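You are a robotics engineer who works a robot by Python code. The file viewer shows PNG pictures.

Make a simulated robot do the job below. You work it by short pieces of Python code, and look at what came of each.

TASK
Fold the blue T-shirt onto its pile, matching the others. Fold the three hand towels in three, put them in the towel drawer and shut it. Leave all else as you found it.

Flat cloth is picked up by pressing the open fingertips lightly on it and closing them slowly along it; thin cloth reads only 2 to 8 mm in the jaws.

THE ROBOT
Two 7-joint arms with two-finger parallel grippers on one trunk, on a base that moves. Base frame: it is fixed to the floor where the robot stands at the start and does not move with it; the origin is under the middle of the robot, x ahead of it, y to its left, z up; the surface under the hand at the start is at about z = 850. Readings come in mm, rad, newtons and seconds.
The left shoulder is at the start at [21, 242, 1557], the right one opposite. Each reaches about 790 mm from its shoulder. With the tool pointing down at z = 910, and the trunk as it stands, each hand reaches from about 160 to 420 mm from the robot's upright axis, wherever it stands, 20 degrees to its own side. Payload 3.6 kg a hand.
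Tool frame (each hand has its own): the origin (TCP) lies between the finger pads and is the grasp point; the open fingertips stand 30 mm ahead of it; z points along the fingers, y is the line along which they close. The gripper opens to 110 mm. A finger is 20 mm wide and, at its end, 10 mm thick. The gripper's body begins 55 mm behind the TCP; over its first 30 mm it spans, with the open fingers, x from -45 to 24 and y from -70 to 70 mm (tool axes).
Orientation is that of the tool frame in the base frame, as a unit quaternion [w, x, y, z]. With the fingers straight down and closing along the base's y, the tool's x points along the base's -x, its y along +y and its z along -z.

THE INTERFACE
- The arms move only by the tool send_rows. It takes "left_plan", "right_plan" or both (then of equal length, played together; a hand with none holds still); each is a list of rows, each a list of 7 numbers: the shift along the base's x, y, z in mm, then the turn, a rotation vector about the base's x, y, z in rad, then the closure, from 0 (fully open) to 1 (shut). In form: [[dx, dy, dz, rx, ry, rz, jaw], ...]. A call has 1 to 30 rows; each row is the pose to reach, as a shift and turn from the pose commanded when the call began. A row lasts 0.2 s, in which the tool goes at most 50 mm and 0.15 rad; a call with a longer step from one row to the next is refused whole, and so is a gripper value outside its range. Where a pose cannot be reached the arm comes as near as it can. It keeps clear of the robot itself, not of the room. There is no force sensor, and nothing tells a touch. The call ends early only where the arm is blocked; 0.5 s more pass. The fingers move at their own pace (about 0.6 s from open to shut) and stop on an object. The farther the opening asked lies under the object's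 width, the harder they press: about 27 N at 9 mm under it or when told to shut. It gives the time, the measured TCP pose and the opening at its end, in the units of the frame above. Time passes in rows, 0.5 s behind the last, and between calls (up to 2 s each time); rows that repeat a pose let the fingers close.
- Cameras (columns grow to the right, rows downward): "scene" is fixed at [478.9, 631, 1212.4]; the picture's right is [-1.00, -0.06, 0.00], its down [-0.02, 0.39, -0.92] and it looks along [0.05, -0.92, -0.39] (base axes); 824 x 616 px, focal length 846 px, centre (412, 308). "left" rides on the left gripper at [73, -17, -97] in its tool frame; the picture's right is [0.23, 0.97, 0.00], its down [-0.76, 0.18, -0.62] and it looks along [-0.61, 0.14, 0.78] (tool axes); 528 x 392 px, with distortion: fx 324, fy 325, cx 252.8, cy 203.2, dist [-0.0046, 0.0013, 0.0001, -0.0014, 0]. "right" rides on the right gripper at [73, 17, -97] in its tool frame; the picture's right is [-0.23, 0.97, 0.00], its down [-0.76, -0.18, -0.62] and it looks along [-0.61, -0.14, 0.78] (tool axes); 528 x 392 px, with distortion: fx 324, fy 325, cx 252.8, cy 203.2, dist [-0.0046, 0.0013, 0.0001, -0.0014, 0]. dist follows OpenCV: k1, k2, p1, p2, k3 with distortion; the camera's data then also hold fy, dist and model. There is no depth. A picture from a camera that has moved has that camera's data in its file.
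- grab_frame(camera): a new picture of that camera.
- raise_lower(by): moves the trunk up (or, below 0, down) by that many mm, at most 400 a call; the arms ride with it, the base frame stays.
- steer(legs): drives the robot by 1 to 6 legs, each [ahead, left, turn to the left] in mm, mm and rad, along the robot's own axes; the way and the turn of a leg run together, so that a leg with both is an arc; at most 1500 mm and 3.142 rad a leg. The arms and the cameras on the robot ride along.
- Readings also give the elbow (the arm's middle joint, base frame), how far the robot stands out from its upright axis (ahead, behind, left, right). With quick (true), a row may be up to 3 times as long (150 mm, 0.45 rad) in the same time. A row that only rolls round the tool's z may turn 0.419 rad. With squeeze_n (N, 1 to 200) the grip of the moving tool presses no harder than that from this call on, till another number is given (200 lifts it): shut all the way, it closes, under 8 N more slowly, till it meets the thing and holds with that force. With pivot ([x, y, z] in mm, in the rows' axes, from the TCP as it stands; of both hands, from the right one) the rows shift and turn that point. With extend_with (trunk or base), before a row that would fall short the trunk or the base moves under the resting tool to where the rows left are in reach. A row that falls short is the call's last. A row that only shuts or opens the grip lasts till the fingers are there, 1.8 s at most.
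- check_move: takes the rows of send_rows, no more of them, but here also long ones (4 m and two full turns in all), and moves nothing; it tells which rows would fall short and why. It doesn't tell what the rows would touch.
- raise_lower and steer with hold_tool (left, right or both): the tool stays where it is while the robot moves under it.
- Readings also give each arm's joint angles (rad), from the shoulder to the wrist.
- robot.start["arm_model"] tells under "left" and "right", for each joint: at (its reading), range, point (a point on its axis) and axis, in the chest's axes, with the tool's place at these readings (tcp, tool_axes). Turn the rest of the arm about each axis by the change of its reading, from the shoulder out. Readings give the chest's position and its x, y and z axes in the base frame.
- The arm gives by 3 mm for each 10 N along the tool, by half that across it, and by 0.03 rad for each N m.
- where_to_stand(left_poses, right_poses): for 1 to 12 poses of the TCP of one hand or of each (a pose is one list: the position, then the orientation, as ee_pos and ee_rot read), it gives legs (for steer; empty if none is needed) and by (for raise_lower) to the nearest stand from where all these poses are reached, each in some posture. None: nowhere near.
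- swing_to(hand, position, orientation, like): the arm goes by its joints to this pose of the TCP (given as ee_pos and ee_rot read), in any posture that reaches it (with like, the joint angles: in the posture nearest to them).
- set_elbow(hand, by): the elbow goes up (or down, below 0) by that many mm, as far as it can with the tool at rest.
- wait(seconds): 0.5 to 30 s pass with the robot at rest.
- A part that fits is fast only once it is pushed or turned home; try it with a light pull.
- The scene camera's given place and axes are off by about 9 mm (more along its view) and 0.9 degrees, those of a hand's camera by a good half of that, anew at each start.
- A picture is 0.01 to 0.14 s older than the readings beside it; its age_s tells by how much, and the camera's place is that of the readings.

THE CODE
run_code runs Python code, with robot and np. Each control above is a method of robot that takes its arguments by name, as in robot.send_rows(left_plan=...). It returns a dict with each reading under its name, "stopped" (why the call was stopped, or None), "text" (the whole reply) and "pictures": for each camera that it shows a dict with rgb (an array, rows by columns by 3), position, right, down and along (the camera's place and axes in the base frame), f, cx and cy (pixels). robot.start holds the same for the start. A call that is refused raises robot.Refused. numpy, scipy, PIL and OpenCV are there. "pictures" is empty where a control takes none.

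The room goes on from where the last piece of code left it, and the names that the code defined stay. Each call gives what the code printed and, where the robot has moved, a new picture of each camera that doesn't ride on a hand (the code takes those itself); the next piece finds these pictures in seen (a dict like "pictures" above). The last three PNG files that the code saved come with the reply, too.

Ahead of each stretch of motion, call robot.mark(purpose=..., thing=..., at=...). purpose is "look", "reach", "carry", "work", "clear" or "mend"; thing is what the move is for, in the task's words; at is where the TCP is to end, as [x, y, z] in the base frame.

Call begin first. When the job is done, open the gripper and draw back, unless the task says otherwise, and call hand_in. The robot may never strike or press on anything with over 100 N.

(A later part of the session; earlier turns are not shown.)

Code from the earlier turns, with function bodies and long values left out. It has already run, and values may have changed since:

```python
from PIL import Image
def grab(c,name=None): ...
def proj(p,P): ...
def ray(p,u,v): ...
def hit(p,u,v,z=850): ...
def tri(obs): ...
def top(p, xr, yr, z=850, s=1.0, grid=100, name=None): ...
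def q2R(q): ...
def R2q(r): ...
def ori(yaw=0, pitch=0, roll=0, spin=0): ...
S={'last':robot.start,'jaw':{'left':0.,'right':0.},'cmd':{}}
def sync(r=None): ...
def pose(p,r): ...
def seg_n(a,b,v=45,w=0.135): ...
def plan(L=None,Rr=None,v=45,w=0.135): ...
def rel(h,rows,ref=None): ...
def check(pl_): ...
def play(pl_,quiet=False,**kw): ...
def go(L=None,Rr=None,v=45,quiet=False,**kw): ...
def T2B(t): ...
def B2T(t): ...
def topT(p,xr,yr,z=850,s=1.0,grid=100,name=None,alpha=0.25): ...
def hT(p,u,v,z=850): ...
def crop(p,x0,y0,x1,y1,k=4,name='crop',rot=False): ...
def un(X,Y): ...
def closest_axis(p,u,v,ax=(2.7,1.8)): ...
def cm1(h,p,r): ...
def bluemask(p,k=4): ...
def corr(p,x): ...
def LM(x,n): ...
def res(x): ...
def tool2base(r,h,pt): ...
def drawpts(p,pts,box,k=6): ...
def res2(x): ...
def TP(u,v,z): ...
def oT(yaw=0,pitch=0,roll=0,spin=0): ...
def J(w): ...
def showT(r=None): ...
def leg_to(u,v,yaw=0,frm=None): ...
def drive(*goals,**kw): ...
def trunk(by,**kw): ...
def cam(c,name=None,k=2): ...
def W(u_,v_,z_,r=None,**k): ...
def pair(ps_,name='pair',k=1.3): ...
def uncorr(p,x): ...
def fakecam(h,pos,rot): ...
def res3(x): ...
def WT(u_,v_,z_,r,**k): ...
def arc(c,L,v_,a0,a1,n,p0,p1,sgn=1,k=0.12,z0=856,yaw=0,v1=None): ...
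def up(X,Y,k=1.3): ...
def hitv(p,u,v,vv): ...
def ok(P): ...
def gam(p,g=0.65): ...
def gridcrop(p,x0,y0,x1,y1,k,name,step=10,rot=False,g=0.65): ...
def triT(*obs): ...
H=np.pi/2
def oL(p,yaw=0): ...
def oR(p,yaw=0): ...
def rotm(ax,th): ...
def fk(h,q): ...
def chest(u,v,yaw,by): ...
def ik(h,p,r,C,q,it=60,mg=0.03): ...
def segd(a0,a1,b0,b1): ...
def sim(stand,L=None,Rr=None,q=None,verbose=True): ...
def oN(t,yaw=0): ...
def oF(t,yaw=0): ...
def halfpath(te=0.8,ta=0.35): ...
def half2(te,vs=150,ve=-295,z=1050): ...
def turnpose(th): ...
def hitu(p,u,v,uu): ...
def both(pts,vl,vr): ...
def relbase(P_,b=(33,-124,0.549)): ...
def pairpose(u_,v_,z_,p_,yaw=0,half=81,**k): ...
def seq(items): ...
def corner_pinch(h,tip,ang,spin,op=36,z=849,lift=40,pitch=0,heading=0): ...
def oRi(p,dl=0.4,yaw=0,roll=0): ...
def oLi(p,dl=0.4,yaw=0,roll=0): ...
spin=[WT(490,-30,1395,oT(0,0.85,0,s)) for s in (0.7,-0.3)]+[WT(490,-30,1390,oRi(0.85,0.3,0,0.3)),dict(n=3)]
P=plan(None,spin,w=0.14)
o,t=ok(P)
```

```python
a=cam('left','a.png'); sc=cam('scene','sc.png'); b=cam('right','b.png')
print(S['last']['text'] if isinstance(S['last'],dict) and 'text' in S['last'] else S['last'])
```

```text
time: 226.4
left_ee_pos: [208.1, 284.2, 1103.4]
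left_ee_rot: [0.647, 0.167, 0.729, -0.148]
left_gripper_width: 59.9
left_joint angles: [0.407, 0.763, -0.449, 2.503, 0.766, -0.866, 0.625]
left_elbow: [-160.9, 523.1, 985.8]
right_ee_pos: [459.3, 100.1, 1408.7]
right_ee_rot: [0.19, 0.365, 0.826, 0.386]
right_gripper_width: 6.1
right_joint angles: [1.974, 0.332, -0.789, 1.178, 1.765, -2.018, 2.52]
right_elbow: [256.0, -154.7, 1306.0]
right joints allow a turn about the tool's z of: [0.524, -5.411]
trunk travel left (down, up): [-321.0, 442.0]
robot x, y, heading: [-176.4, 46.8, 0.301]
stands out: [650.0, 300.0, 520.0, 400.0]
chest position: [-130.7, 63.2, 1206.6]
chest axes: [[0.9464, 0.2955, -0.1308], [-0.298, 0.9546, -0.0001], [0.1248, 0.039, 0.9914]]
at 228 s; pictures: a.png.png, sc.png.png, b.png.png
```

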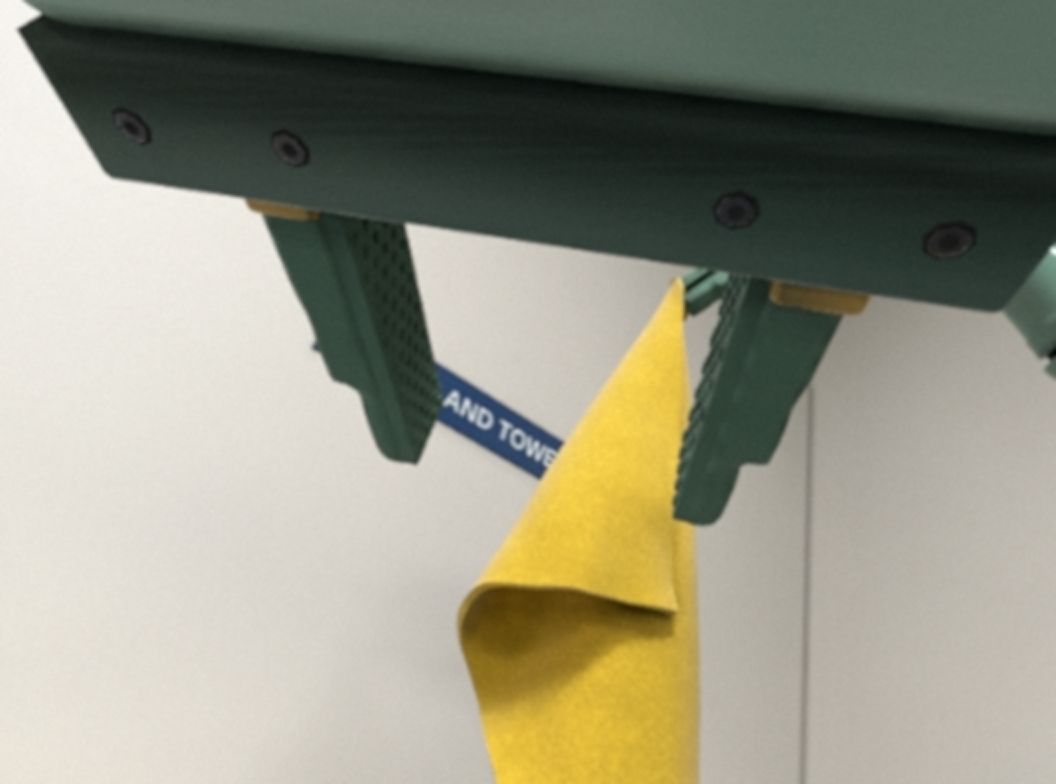

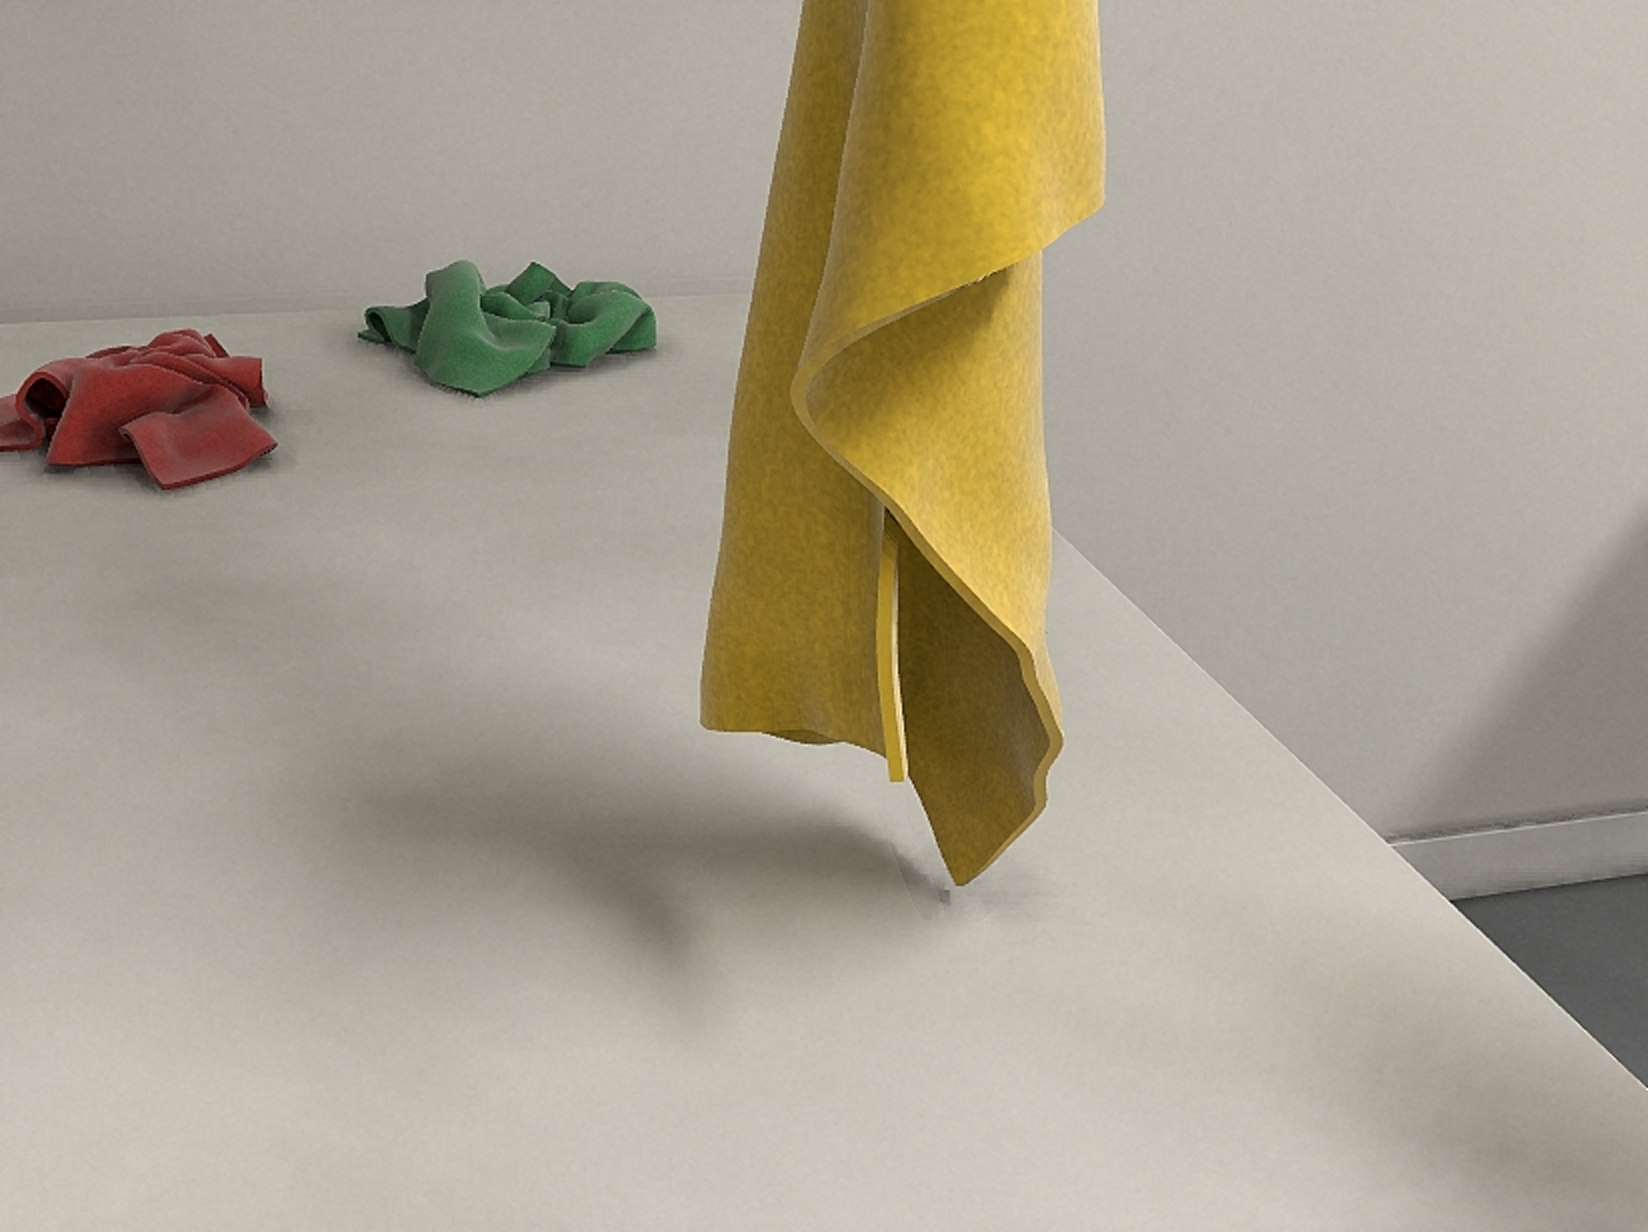

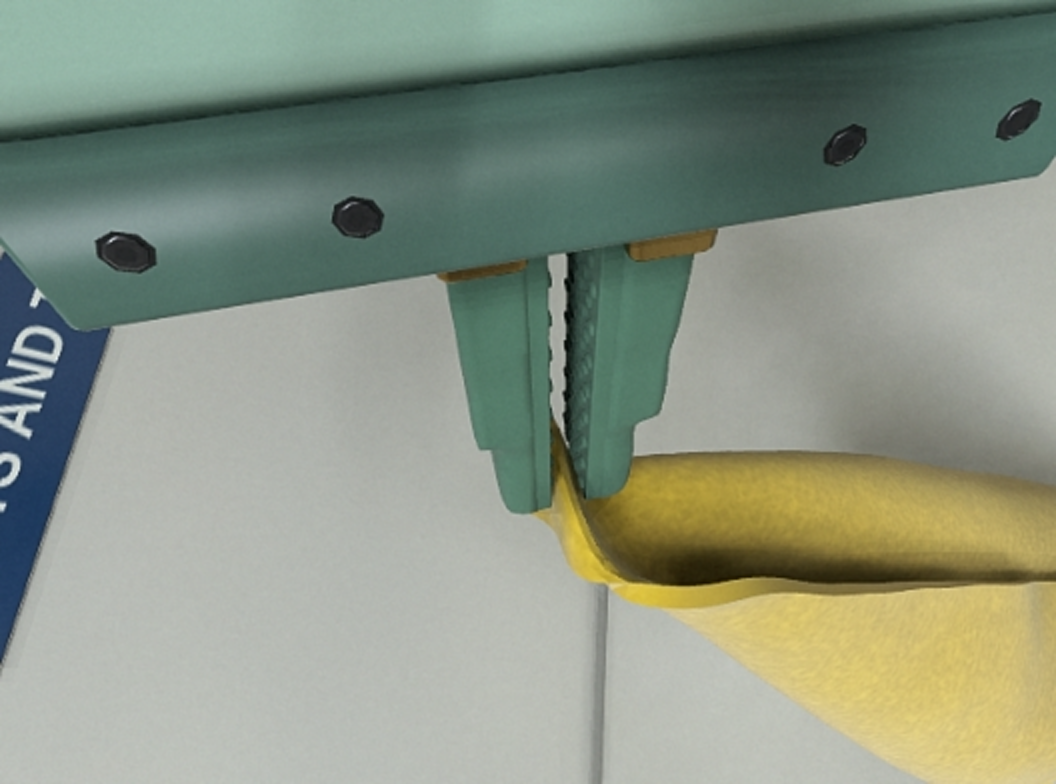

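```python
gridcrop(a,150,40,330,180,6,'ga',10,True)
gridcrop(sc,380,0,600,260,4,'gs',20)
print(triT((a,*un(676,612)),(sc,552,102)))
print('a pos',B2T(a['position']).round(), 'sc pos',B2T(sc['position']).round())
# epipolar matching along the lower edge of flap
ea=[(676,612),(640,606),(600,595),(560,588),(520,584),(490,586),(468,600),(459,625),(468,670),(482,720),(495,780)]
es=np.array([(1104,205),(1045,245),(980,272),(920,295),(860,325),(815,360),(795,395),(810,435),(850,470),(890,505),(950,570),(1020,650),(1060,740)])/2
from scipy.interpolate import interp1d
f=interp1d(np.arange(len(es)),es,axis=0);E=f(np.linspace(0,len(es)-1,300))
for q in ea:
    rs=[]
    for e in E:
        X,er=tri([(a,*un(*q)),(sc,*e)]);rs.append((sum(np.linalg.norm(x) for x in er),B2T(X).round(),e.round()))
    d=np.array([r[0] for r in rs]);idx=[i for i in range(len(d)) if (i==0 or d[i]<d[i-1]) and (i==len(d)-1 or d[i]<d[i+1])]
    print(q,[(round(rs[i][0],1),rs[i][1].tolist(),rs[i][2].tolist()) for i in idx if d[i]<15])
```

```text
(array([ 432.,  -17., 1123.]), [[1.8, -4.0], [3.2, -7.5]])
a pos [ 187.  271. 1037.] sc pos [ 640.  459. 1210.]
(676, 612) [(np.float64(12.9), [432.0, -17.0, 1123.0], [552.0, 102.0])]
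(640, 606) [(np.float64(4.4), [441.0, 1.0, 1123.0], [552.0, 102.0])]
(600, 595) [(np.float64(0.1), [452.0, 21.0, 1124.0], [548.0, 105.0])]
(560, 588) [(np.float64(0.3), [467.0, 37.0, 1123.0], [534.0, 115.0])]
(520, 584) [(np.float64(0.0), [484.0, 52.0, 1121.0], [515.0, 126.0])]
(490, 586) [(np.float64(0.1), [501.0, 60.0, 1118.0], [487.0, 137.0])]
(468, 600) [(np.float64(0.0), [520.0, 59.0, 1110.0], [449.0, 153.0])]
(459, 625) [(np.float64(0.0), [535.0, 50.0, 1098.0], [415.0, 174.0])]
(468, 670) [(np.float64(0.1), [539.0, 33.0, 1077.0], [400.0, 204.0])]
(482, 720) [(np.float64(0.0), [520.0, 28.0, 1053.0], [432.0, 241.0])]
(495, 780) [(np.float64(0.0), [496.0, 28.0, 1028.0], [470.0, 280.0])]
at 228 s; pictures: ga.png, gs.png
```

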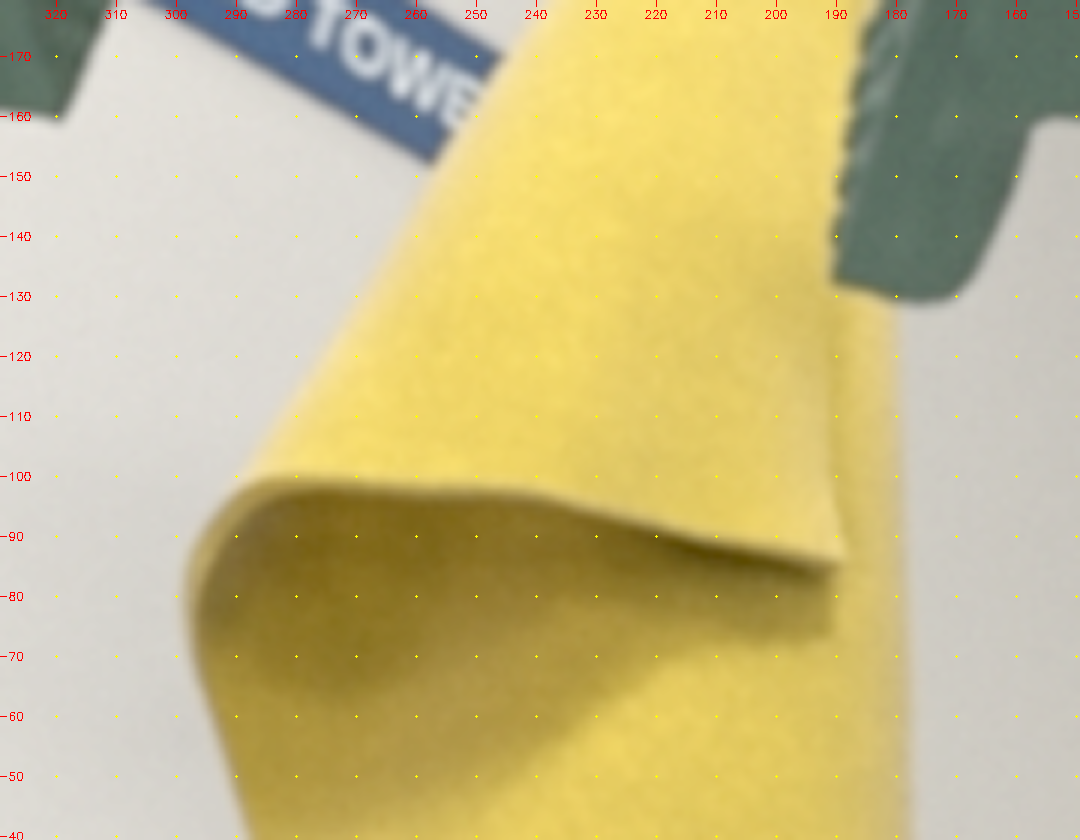

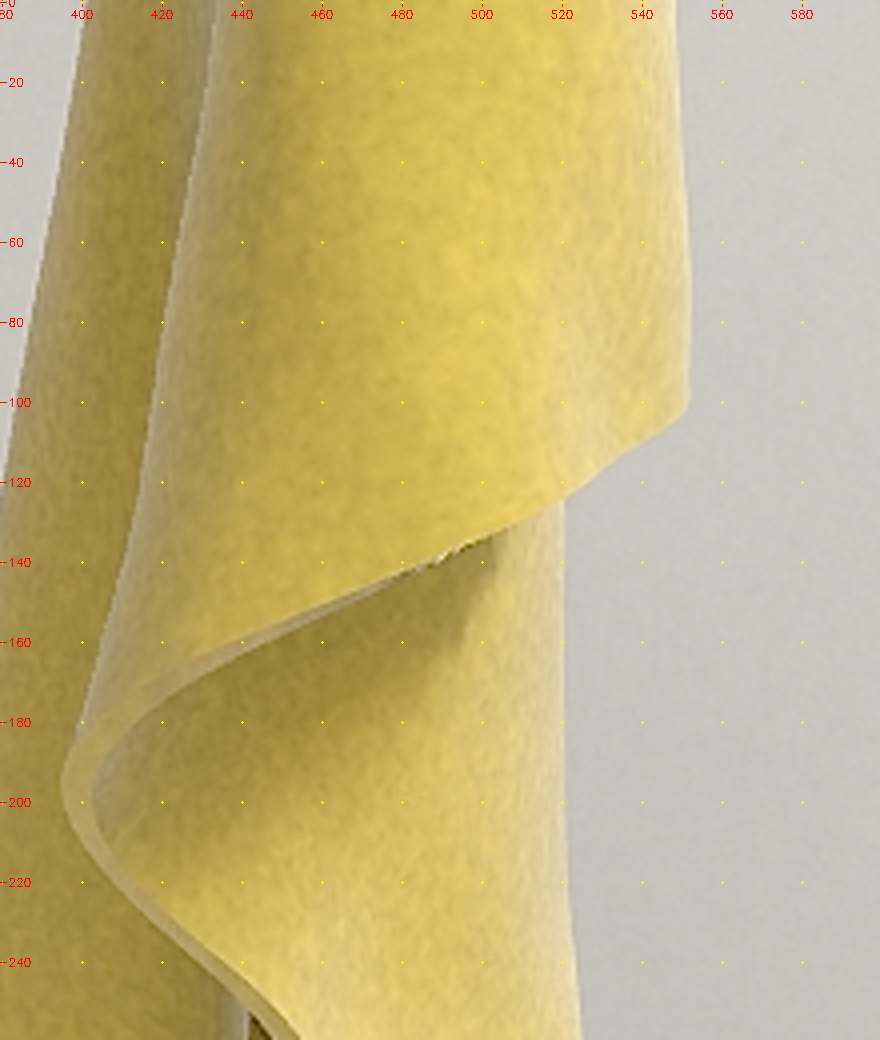

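```python
st=(-155,97,0,-350)
for yaw,pos,pit in [(-0.9,(430,-60),0.85),(-1.1,(420,-80),0.85),(-0.9,(440,-30),0.7),(-0.7,(450,-30),0.85)]:
    c=np.array([-52,6]);Rm=np.array([[np.cos(yaw),-np.sin(yaw)],[np.sin(yaw),np.cos(yaw)]]);c=np.array(pos)+Rm@c
    ly=np.radians(82)+yaw-0.25
    print('yaw',yaw,'corner',c.round(),'lyaw',round(ly,2))
    sim(st,[WT(305,190,1100,oT(-0.75,1.45)),WT(c[0]-50,c[1]-10,1135,oT(ly,1.45)),WT(c[0]+20,c[1]+5,1135,oT(ly,1.45))],[WT(470,-40,1390,oRi(0.85,0.3,yaw/2,0.3)),WT(*pos,1390,oRi(pit,0.3,yaw,0.3))])
```

```text
yaw -0.9 corner [402. -16.] lyaw 0.28
0  l e  6 q[ 0.4  0.8 -0.5  2.5  0.7 -0.8  0.6] el[  5. 555. 997.] r e  1 q[ 2.7  0.3 -2.1  1.3  2.2 -1.4  2.9] el[  91. -216. 1453.] gap 427
1  l e414 q[ 0.4  0.8 -0.9  2.5 -0.5 -0.8  1.5] el[  6. 550. 993.] r e 69 q[ 2.9  0.  -2.5  1.1  2.7 -1.5  2.9] el[  57. -136. 1483.] gap 284
2  l e  0 q[ 1.3 -0.3 -1.3  1.3  0.4 -2.3  2.1] el[ 175.  208. 1093.] r e 69 q[ 2.9  0.  -2.5  1.1  2.7 -1.5  2.9] el[  57. -136. 1483.] gap 271
yaw -1.1 corner [402. -31.] lyaw 0.08
0  l e  6 q[ 0.4  0.8 -0.5  2.5  0.7 -0.8  0.6] el[  5. 555. 997.] r e  0 q[ 2.8  0.2 -2.4  1.2  2.4 -1.3  2.8] el[  66. -174. 1477.] gap 425
1  l e  0 q[ 1.2 -0.3 -1.4  1.6  0.5 -2.4  2.2] el[ 169.  215. 1072.] r e144 q[ 2.8  0.1 -2.4  1.   2.6 -1.7  2.8] el[  67. -167. 1477.] gap 283
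2  l e  0 q[ 1.4 -0.2 -1.4  1.5  0.5 -2.2  2.1] el[ 196.  242. 1111.] r e144 q[ 2.8  0.1 -2.4  1.   2.6 -1.7  2.8] el[  67. -167. 1477.] gap 272
yaw -0.9 corner [412.  14.] lyaw 0.28
0  l e  6 q[ 0.4  0.8 -0.5  2.5  0.7 -0.8  0.6] el[  5. 555. 997.] r e  1 q[ 2.7  0.3 -2.1  1.3  2.2 -1.4  2.9] el[  91. -216. 1453.] gap 427
1  l e390 q[ 0.4  0.8 -0.8  2.5 -0.4 -0.8  1.5] el[ -1. 551. 991.] r e 62 q[ 2.8 -0.  -2.5  0.9  2.8 -1.6  2.9] el[  83. -114. 1467.] gap 288
2  l e  0 q[ 1.3 -0.2 -1.3  1.4  0.4 -2.3  2.1] el[ 185.  236. 1087.] r e 62 q[ 2.8 -0.  -2.5  0.9  2.8 -1.6  2.9] el[  83. -114. 1467.] gap 275
yaw -0.7 corner [414.   8.] lyaw 0.48
0  l e  6 q[ 0.4  0.8 -0.5  2.5  0.7 -0.8  0.6] el[  5. 555. 997.] r e  0 q[ 2.4  0.4 -1.5  1.3  2.  -1.7  2.9] el[ 144. -248. 1390.] gap 428
1  l e447 q[ 0.3  0.8 -0.8  2.5 -0.5 -0.8  1.5] el[-16. 552. 986.] r e  0 q[ 2.9  0.  -2.5  1.2  2.6 -1.3  2.9] el[  43. -128. 1490.] gap 285
2  l e 27 q[ 1.6 -0.3 -1.7  1.2  1.3 -2.7  2.8] el[ 192.  209. 1146.] r e  0 q[ 2.9  0.  -2.5  1.2  2.6 -1.3  2.9] el[  43. -128. 1490.] gap 271
at 228 s; pictures: none, as the robot has not moved
```

```python
print([ (j['range']) for j in robot.start['arm_model']['left']['joints']] if 'joints' in robot.start['arm_model']['left'] else robot.start['arm_model']['left'])
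L=[WT(300,110,1115,oT(-0.25,1.45),j=J(52)),WT(325,10,1130,oT(0.25,1.45),j=J(52))]
Rr=[WT(470,-20,1390,oRi(0.85,0.3,-0.35,0.3),n=6),WT(445,-15,1390,oRi(0.85,0.3,-0.7,0.3),n=7)]
P=plan(L,Rr);print(ok(P))
P2=plan(L+[WT(430,30,1135,oT(0.3,1.45))],Rr+[{}]);print(ok(P2))
```

```text
{'at': [0.20159, -0.09931, -0.23126, 1.36171, 0.57002, -1.92719, 0.87109], 'range': [[-1.15192, 2.96706], [-0.40143, 2.56563], [-2.56563, 2.56563], [0.03491, 2.51327], [-2.86234, 2.86234], [-2.86234, 2.86234], [-3.00197, 3.00197]], 'point': [[19.5, 173.9, 0.2], [19.5, 241.9, 0.2], [38.2, 232.6, -91.0], [109.4, 204.3, -297.6], [198.7, 180.3, -325.8], [388.7, 132.6, -323.7], [388.7, 132.9, -378.7]], 'axis': [[0.0, -1.0, 0.0001], [0.9797, 0.0, 0.2005], [-0.1995, 0.0993, 0.9749], [-0.2439, -0.9686, 0.0488], [-0.9698, 0.2437, -0.0103], [-0.662, -0.561, 0.4971], [-0.0002, -0.0052, 1.0]], 'slides': [False, False, False, False, False, False, False], 'tcp': [388.7, 133.6, -513.7], 'tool_axes': [[-1.0, -0.0011, -0.0002], [-0.0011, 1.0, 0.0052], [0.0002, 0.0052, -1.0]]}
(False, 'left hand would fall short: row 1, 2, 3, 4, 5, 6, 7, 8, 9, 10, 11 (row 1: joint 4 at its end (1 is at the shoulder); short by 11.0 mm and 0.052 rad; another posture of the arm reaches the last pose; with extend_with the robot looks for a place from which the rows are in reach)')
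(False, 'left hand would fall short: row 1, 2, 3, 4, 5, 6, 7, 8, 9, 10, 11 (row 1: joint 4 at its end (1 is at the shoulder); short by 11.0 mm and 0.052 rad; another posture of the arm reaches the last pose; with extend_with the robot looks for a place from which the rows are in reach)')
at 228 s; pictures: scene
```

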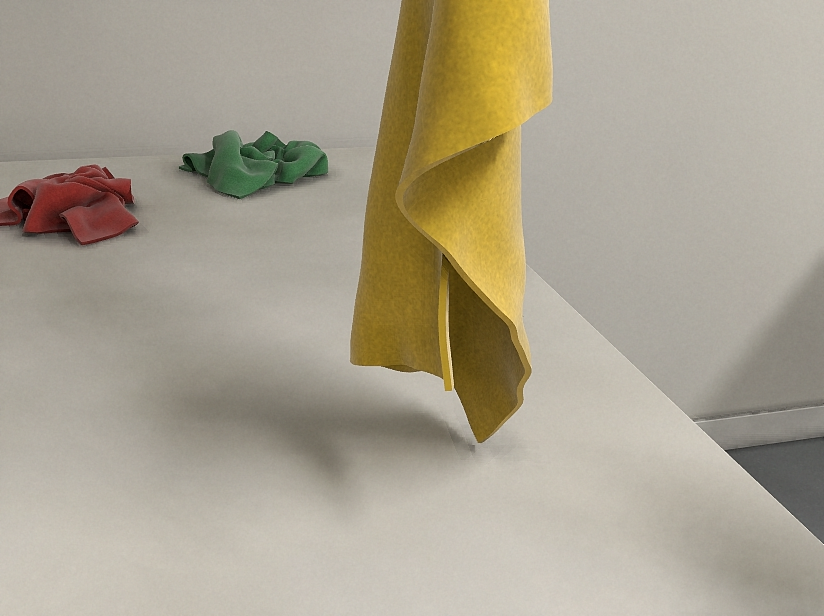

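```python
L=[WT(345,120,1115,oT(-0.6,1.45),j=J(52)),WT(345,50,1125,oT(-0.2,1.45),j=J(52)),WT(335,10,1130,oT(0.25,1.45),j=J(52))]
Rr=[WT(478,-25,1390,oRi(0.85,0.3,-0.2,0.3),n=3),WT(462,-20,1390,oRi(0.85,0.3,-0.45,0.3),n=4),WT(450,-15,1390,oRi(0.85,0.3,-0.7,0.3),n=5)]
P=plan(L,Rr);print(ok(P))
P2=plan(L+[WT(430,30,1135,oT(0.3,1.45))],Rr+[{}]);print(ok(P2))
sim(st,L,Rr);
```

```text
(True, 'every row is in reach')
(True, 'every row is in reach')
0  l e  0 q[ 0.6  0.3 -0.6  2.4  0.5 -1.3  0.8] el[ 62. 429. 944.] r e  0 q[ 2.   0.3 -0.9  1.3  1.7 -2.1  2.8] el[ 196. -219. 1317.] gap 361
1  l e  0 q[ 0.5 -0.2 -0.9  2.2 -0.2 -1.6  1. ] el[ 53. 267. 934.] r e  0 q[ 2.7  0.3 -2.1  1.3  2.2 -1.4  2.9] el[  88. -203. 1458.] gap 315
2  l e  0 q[ 0.9 -0.3 -1.2  1.7  0.1 -2.5  2. ] el[ 126.  209. 1015.] r e  0 q[ 2.9 -0.  -2.5  1.2  2.6 -1.3  2.9] el[  45. -116. 1488.] gap 301
at 228 s; pictures: scene
```

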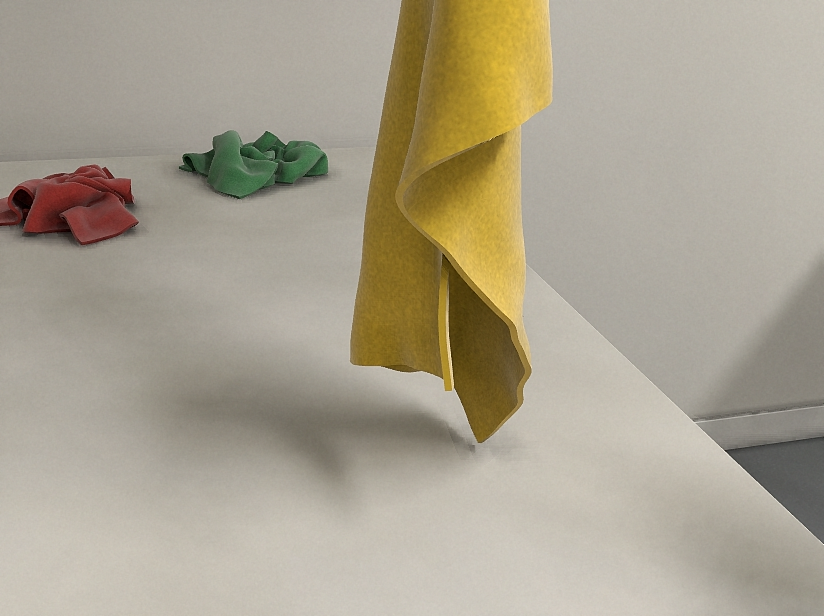

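```python
robot.mark(purpose='reach',thing='yellow hand towel',at=[float(x) for x in L[-1]['p']])
play(P)
a=cam('left','a'); sc=cam('scene','sc')
```

```text
t 232.3 stopped None | baseT [-155.   97.] 0.001 chestT [-106.   99. 1208.] bow 0.13
   left [ 306.     1.5 1133.5] w 52.0 elbow [ 115.  203. 1011.] [ 0.9  -0.37 -1.19  1.68  0.01 -2.42  1.89]
   right [ 427.5   -8.6 1409.1] w 6.1 elbow [  53. -128. 1486.] [ 2.88  0.02 -2.45  1.22  2.5  -1.35  3.  ]
at 233 s; pictures: scene, a.png, sc.png
```

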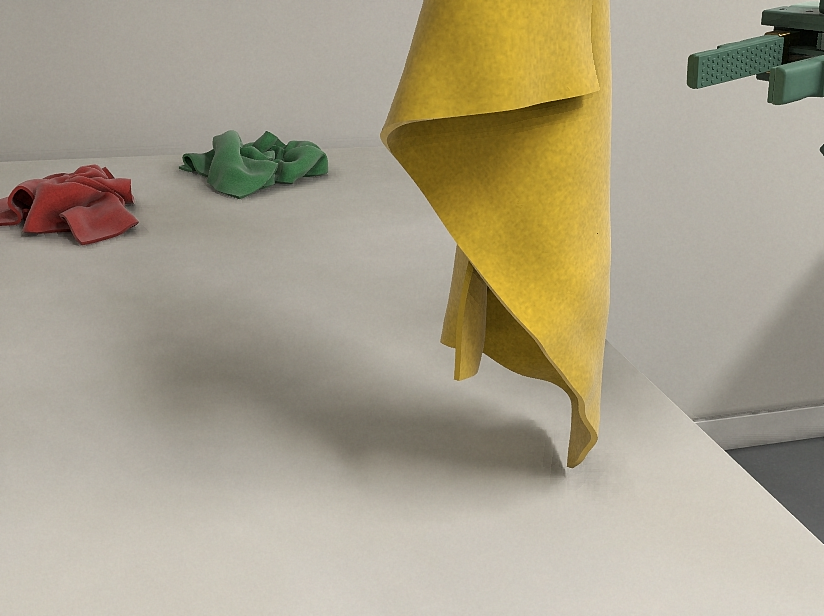

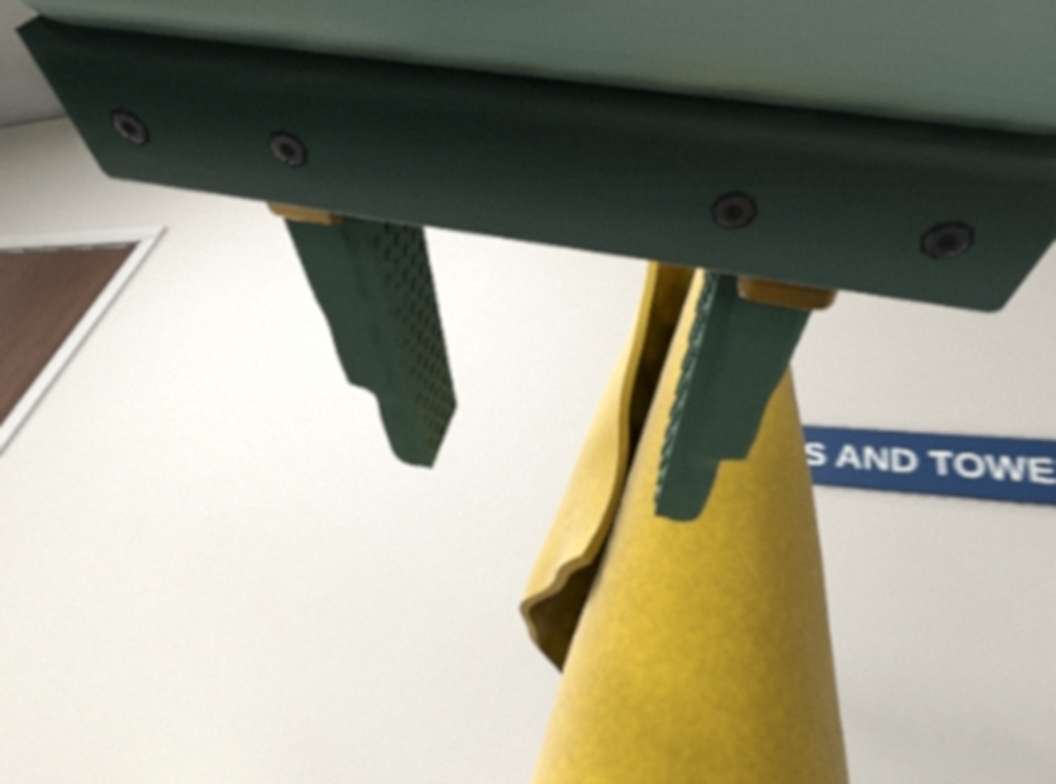

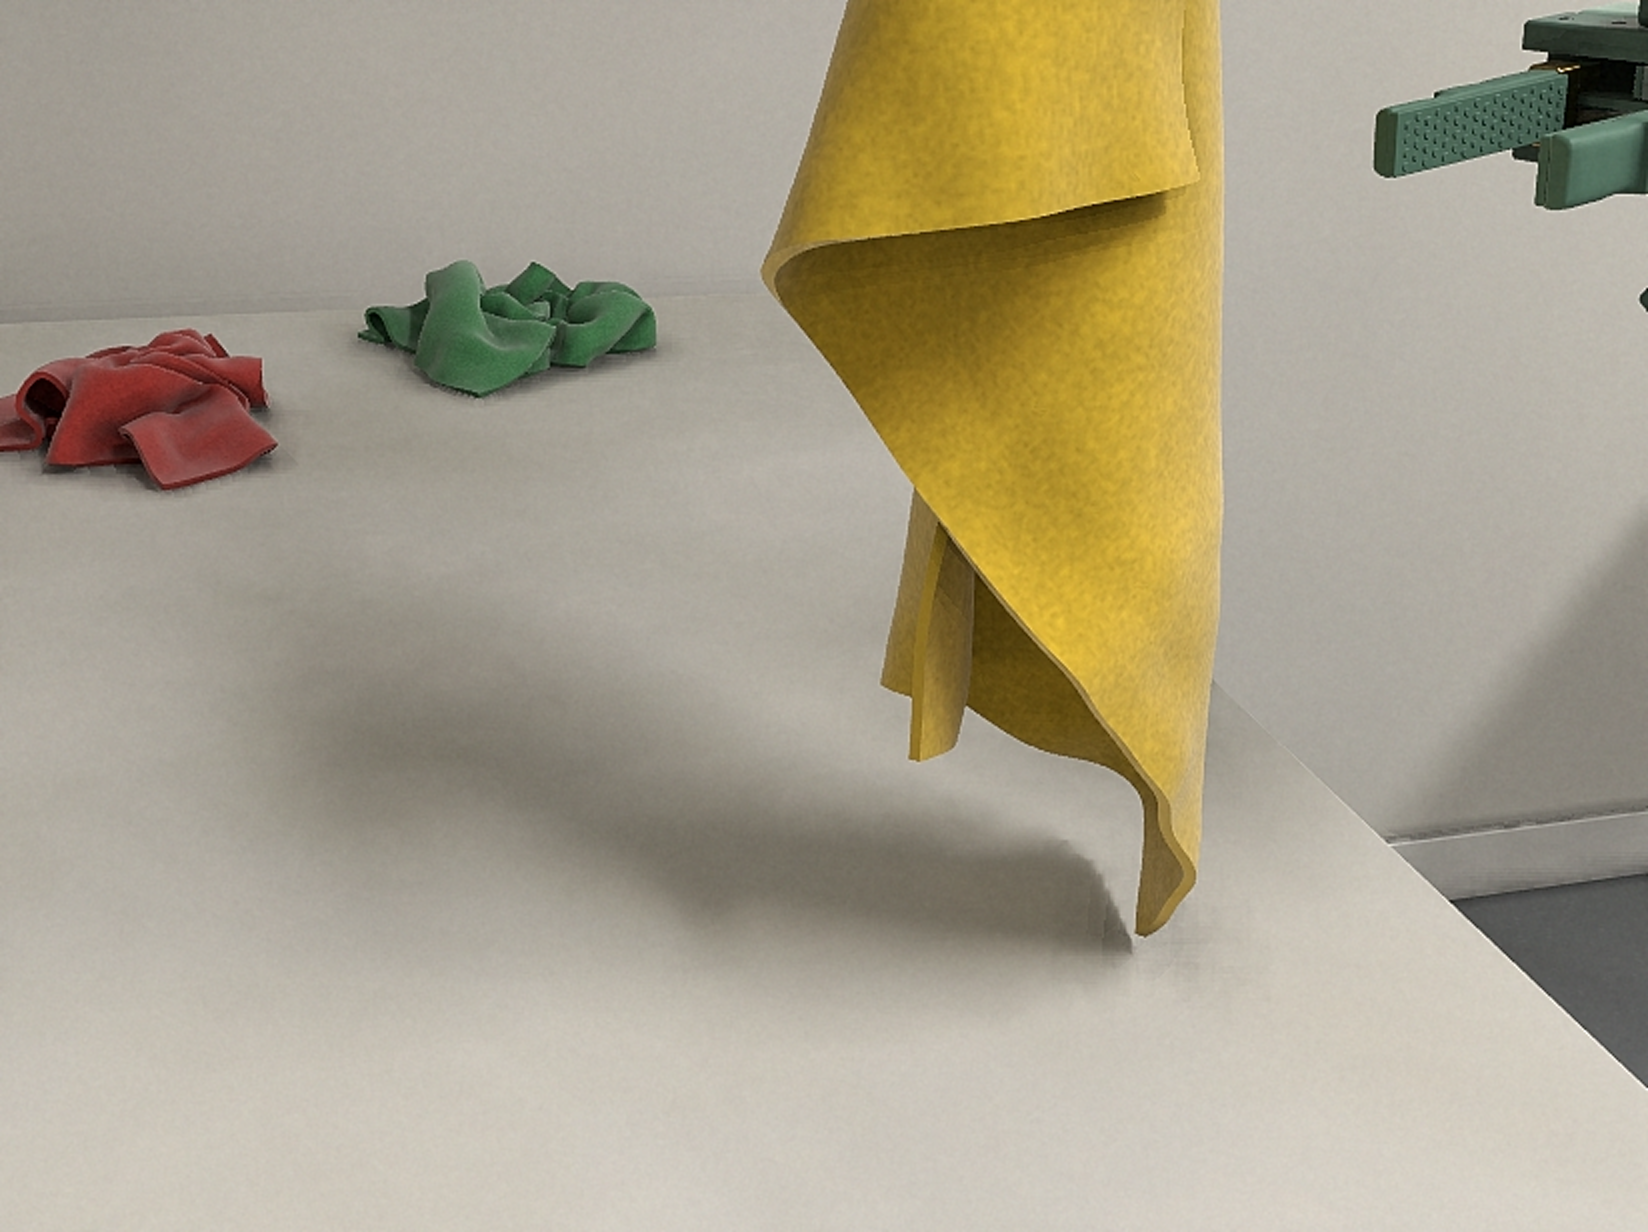

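```python
a=cam('left'); sc=cam('scene')
gridcrop(a,180,30,290,270,4,'ga',10,True)
gridcrop(sc,520,0,824,140,4,'gs',20)
print(triT((a,*un(590,558)),(sc,599,90.5)))
def epi(pa,qs,pb,poly,thr=15):
    poly=np.array(poly,float);f=interp1d(np.arange(len(poly)),poly,axis=0);E=f(np.linspace(0,len(poly)-1,200))
    for q in qs:
        rs=[]
        for e in E:
            X,er=tri([(pa,*q),(pb,*e)]);rs.append((sum(np.linalg.norm(x) for x in er),B2T(X).round(),e.round()))
        d=np.array([r[0] for r in rs]);idx=[i for i in range(len(d)) if (i==0 or d[i]<d[i-1]) and (i==len(d)-1 or d[i]<d[i+1])]
        print(np.round(q),[(round(float(rs[i][0]),1),rs[i][1].tolist(),rs[i][2].tolist()) for i in idx if d[i]<thr])
epi(a,[un(*q) for q in [(590,558),(570,565),(555,583),(535,598),(522,607)]],sc,np.array([(1198,181),(1100,200),(1000,220),(900,233),(820,242),(780,255),(763,272)])/2)
epi(a,[un(*q) for q in [(606,520),(618,480),(624,440),(625,400),(632,350)]],sc,np.array([(1198,181),(1192,140),(1185,100),(1183,50),(1185,0)])/2)
# fingertips of the left hand as seen by scene (check of offset)
for nm,t in (('inner',[0,26,30]),('outer',[0,-26,30])):
    X=S['cmd']['left'][0]+S['cmd']['left'][1].apply(t);print(nm,B2T(X).round(),proj(sc,X).round(1),proj(a,X).round(1))
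```

```text
(array([ 418.,   12., 1131.]), [[0.3, -1.9], [0.8, -2.3]])
[232. 112.] [(4.4, [418.0, 12.0, 1131.0], [599.0, 90.0])]
[242. 109.] [(0.2, [425.0, 21.0, 1131.0], [595.0, 91.0])]
[250. 100.] [(0.0, [451.0, 33.0, 1130.0], [561.0, 98.0])]
[260.  92.] [(0.1, [481.0, 51.0, 1130.0], [519.0, 106.0])]
[266.  88.] [(0.0, [507.0, 65.0, 1131.0], [479.0, 113.0])]
[224. 131.] [(0.0, [423.0, 10.0, 1148.0], [594.0, 56.0])]
[218. 151.] [(0.1, [425.0, 9.0, 1166.0], [592.0, 24.0])]
[215. 171.] [(7.5, [424.0, 9.0, 1180.0], [592.0, 0.0])]
[215. 191.] []
[211. 216.] []
inner [ 329.   35. 1130.] [763.4  91. ] [316.3 174.8]
outer [ 341.  -15. 1130.] [694.9  78.1] [212.1 153.7]
at 235 s; pictures: ga.png, gs.png
```

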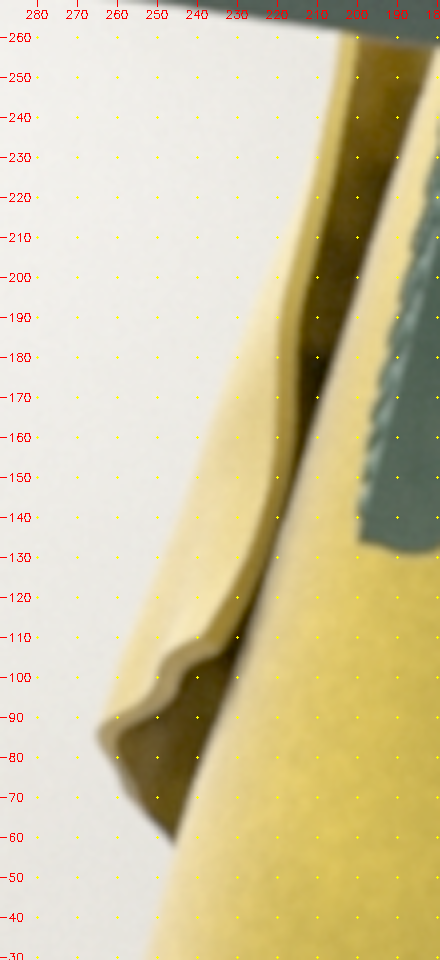

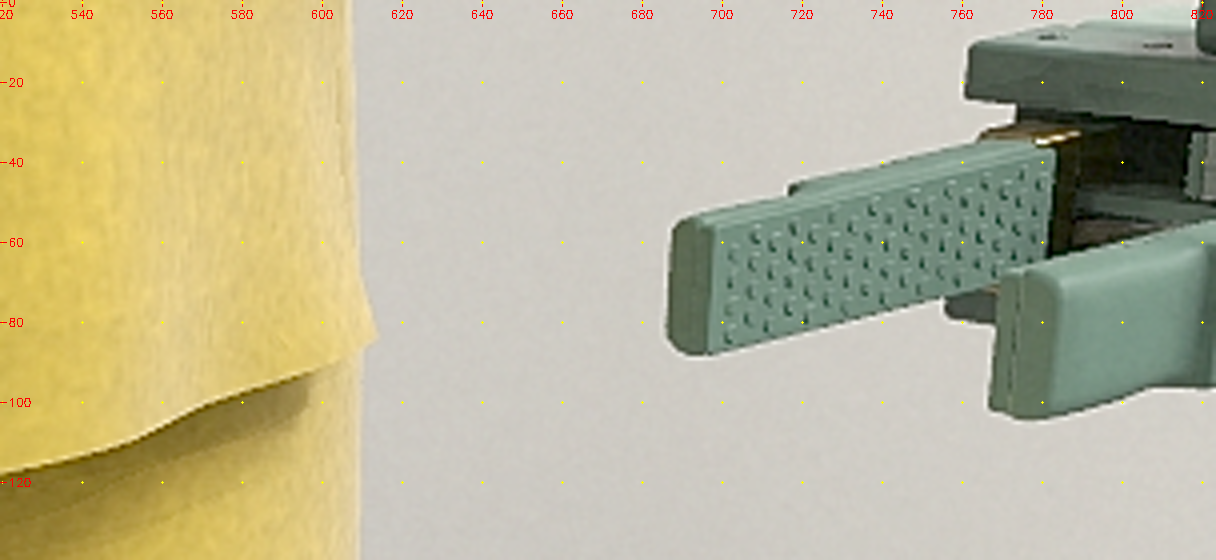

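```python
ims=[];ims2=[];pl=[]
for i in range(6):
    a=cam('left'); sc=cam('scene');pl.append((a,sc))
    ims.append(crop(gam(a,0.8),180,50,290,200,3,None,True));ims2.append(crop(sc,530,0,640,150,3,None))
    print(a.get('age_s'),a.get('time'))
Image.fromarray(np.vstack([np.hstack(ims),np.hstack(ims2)])).save('ser.png')
```

```text
0.102 None
0.085 None
0.092 None
0.086 None
0.102 None
0.109 None
at 237 s; pictures: ser.png
```

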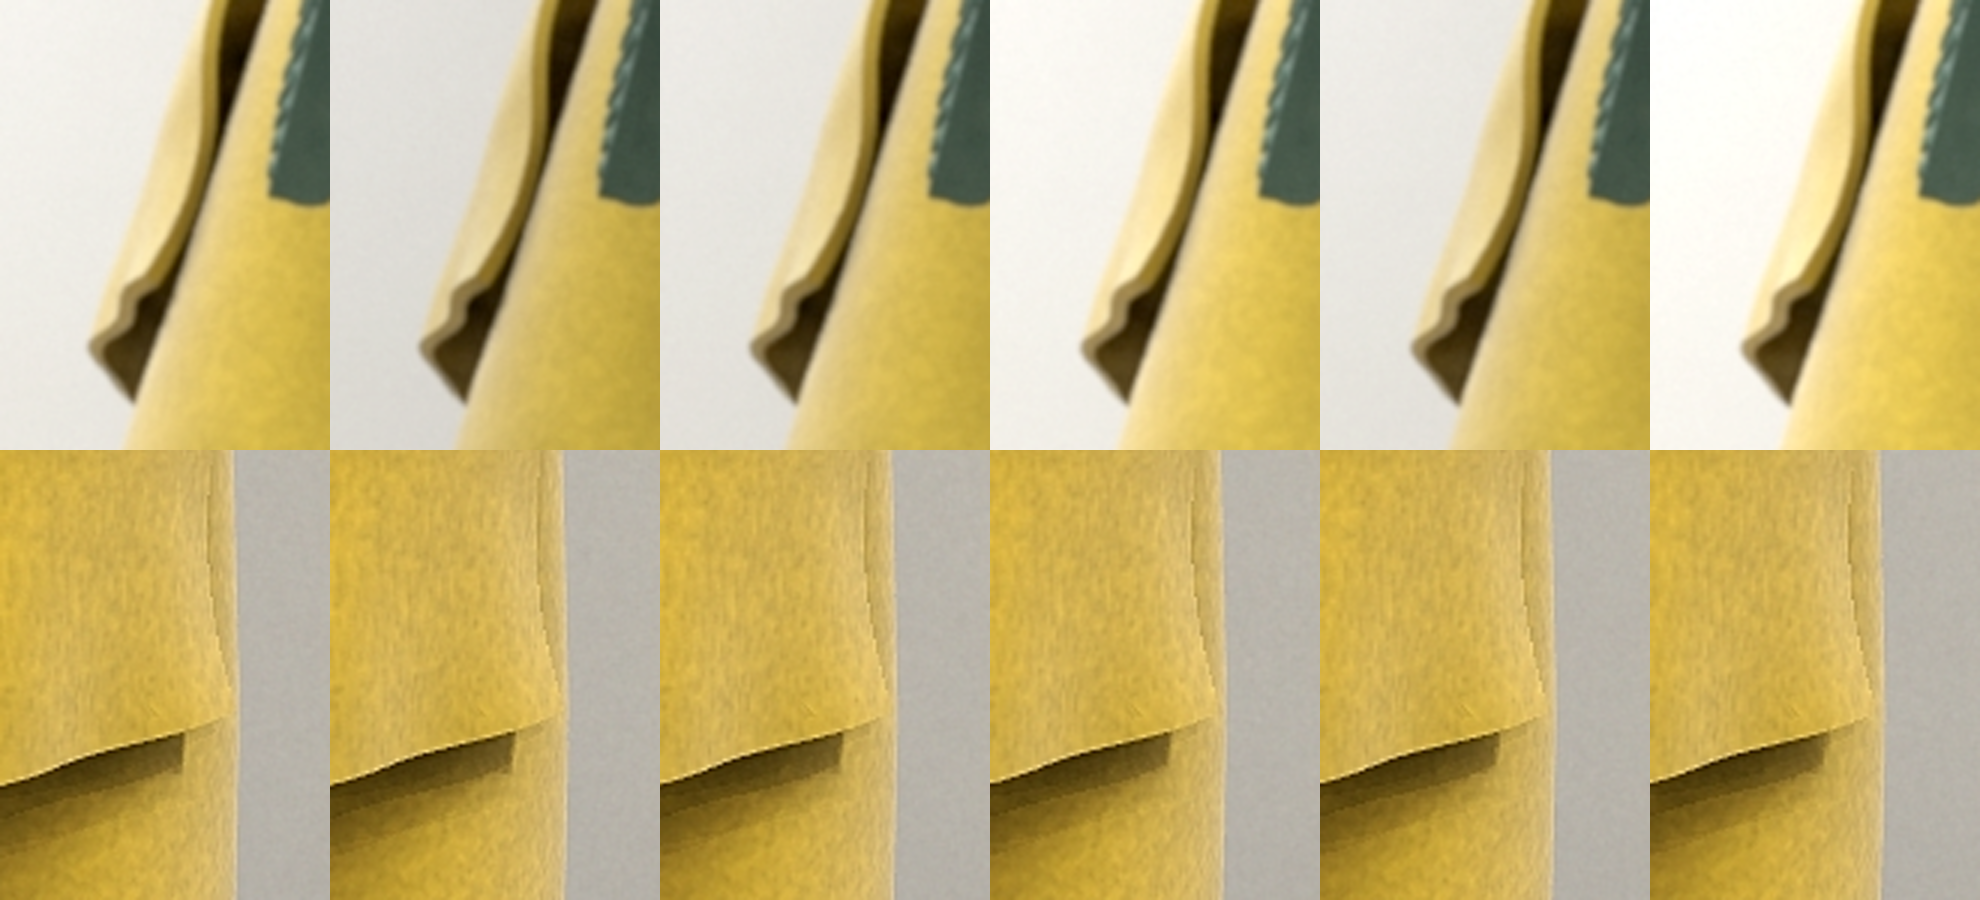

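```python
r=oT(0.35,1.45)
L=[WT(398,21,1139,r,j=J(40),v=25),WT(432,46,1139,r,v=14)]
P=plan(L);print(ok(P))
if ok(P)[0]:
    robot.mark(purpose='reach',thing='yellow hand towel',at=[float(x) for x in L[-1]['p']])
    play(P)
a=cam('left','a'); sc=cam('scene');crop(sc,450,0,750,200,4,'sc');
```

```text
(True, 'every row is in reach')
t 240.1 stopped None | baseT [-155.   97.] 0.001 chestT [-107.   99. 1208.] bow 0.13
   left [ 404.1   34.6 1142.7] w 40.0 elbow [ 158.  226. 1049.] [ 1.09 -0.29 -1.08  1.45  0.06 -2.22  1.88]
   right [ 427.5   -8.8 1409.1] w 6.1 elbow [  52. -129. 1486.] [ 2.88  0.02 -2.45  1.22  2.5  -1.35  3.  ]
at 240 s; pictures: scene, a.png, sc.png
```

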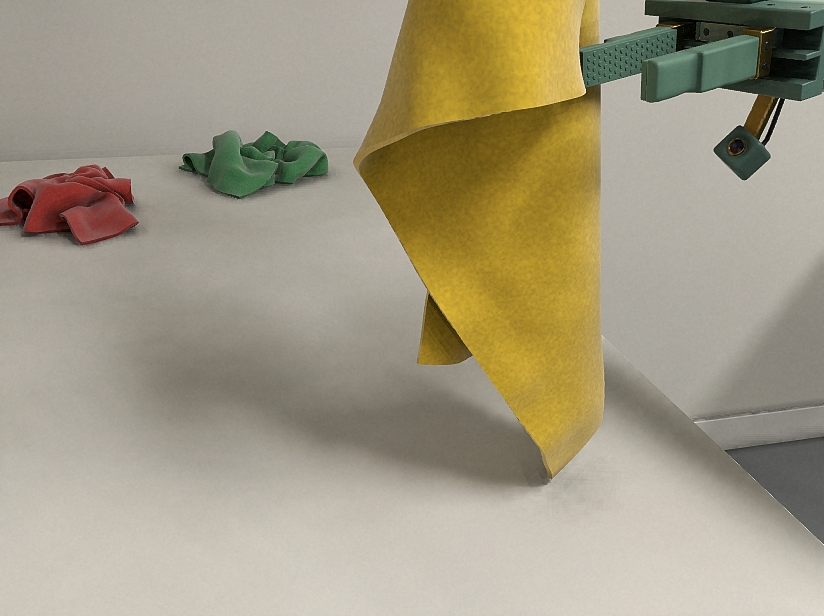

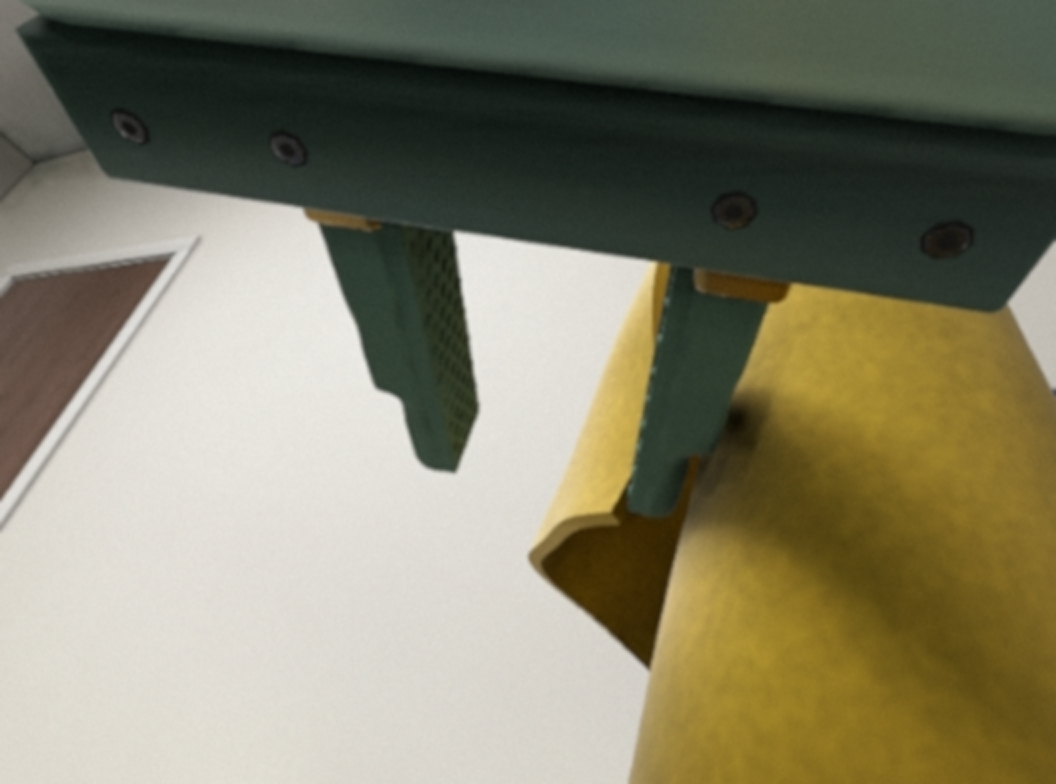

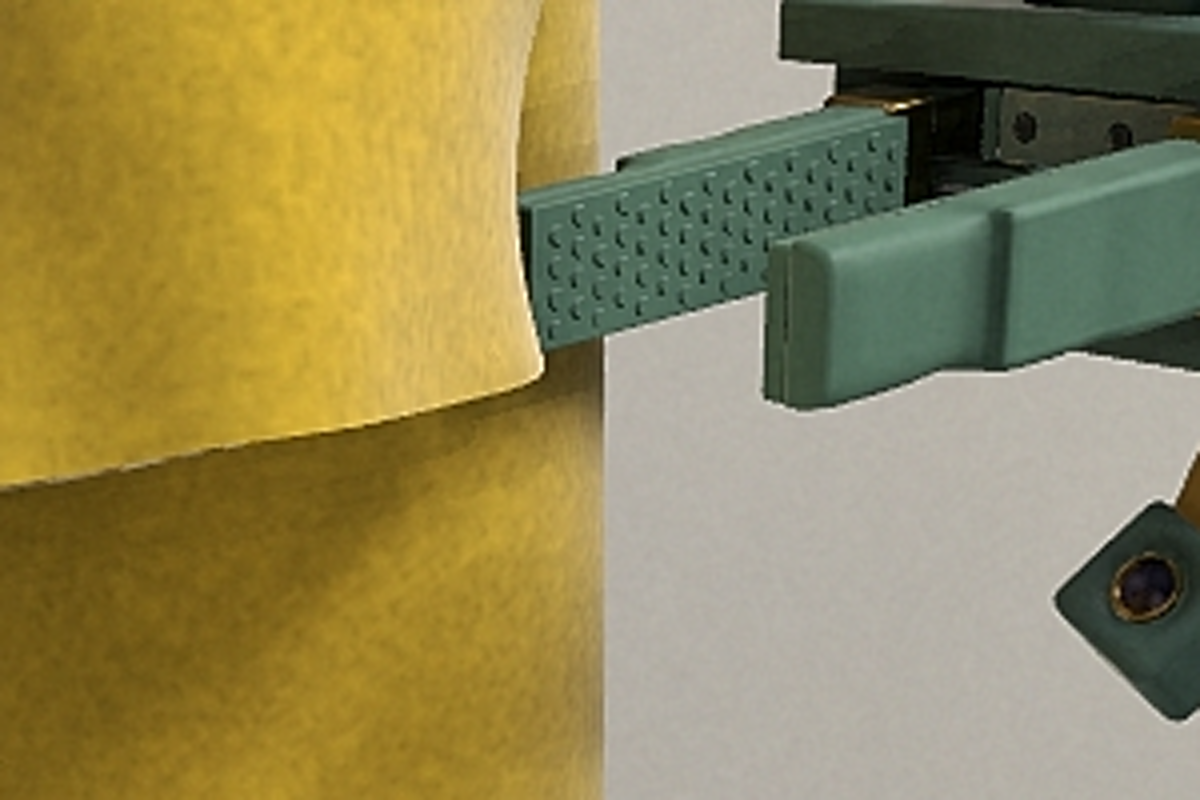

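```python
L=[WT(430,28,1139,r,v=8),dict(n=2)]
P=plan(L);print(ok(P))
if ok(P)[0]:
    robot.mark(purpose='reach',thing='yellow hand towel',at=[float(x) for x in L[0]['p']])
    play(P)
a=cam('left','a'); sc=cam('scene');crop(sc,450,0,750,200,4,'sc');
```

```text
(True, 'every row is in reach')
t 243.8 stopped None | baseT [-155.   97.] 0.001 chestT [-107.   99. 1208.] bow 0.13
   left [ 401.5   17.  1143. ] w 40.0 elbow [ 154.  211. 1055.] [ 1.09 -0.35 -1.08  1.39  0.04 -2.21  1.9 ]
   right [ 427.4   -8.7 1409.1] w 6.1 elbow [  52. -129. 1486.] [ 2.88  0.02 -2.45  1.22  2.5  -1.35  3.  ]
at 244 s; pictures: scene, a.png, sc.png
```

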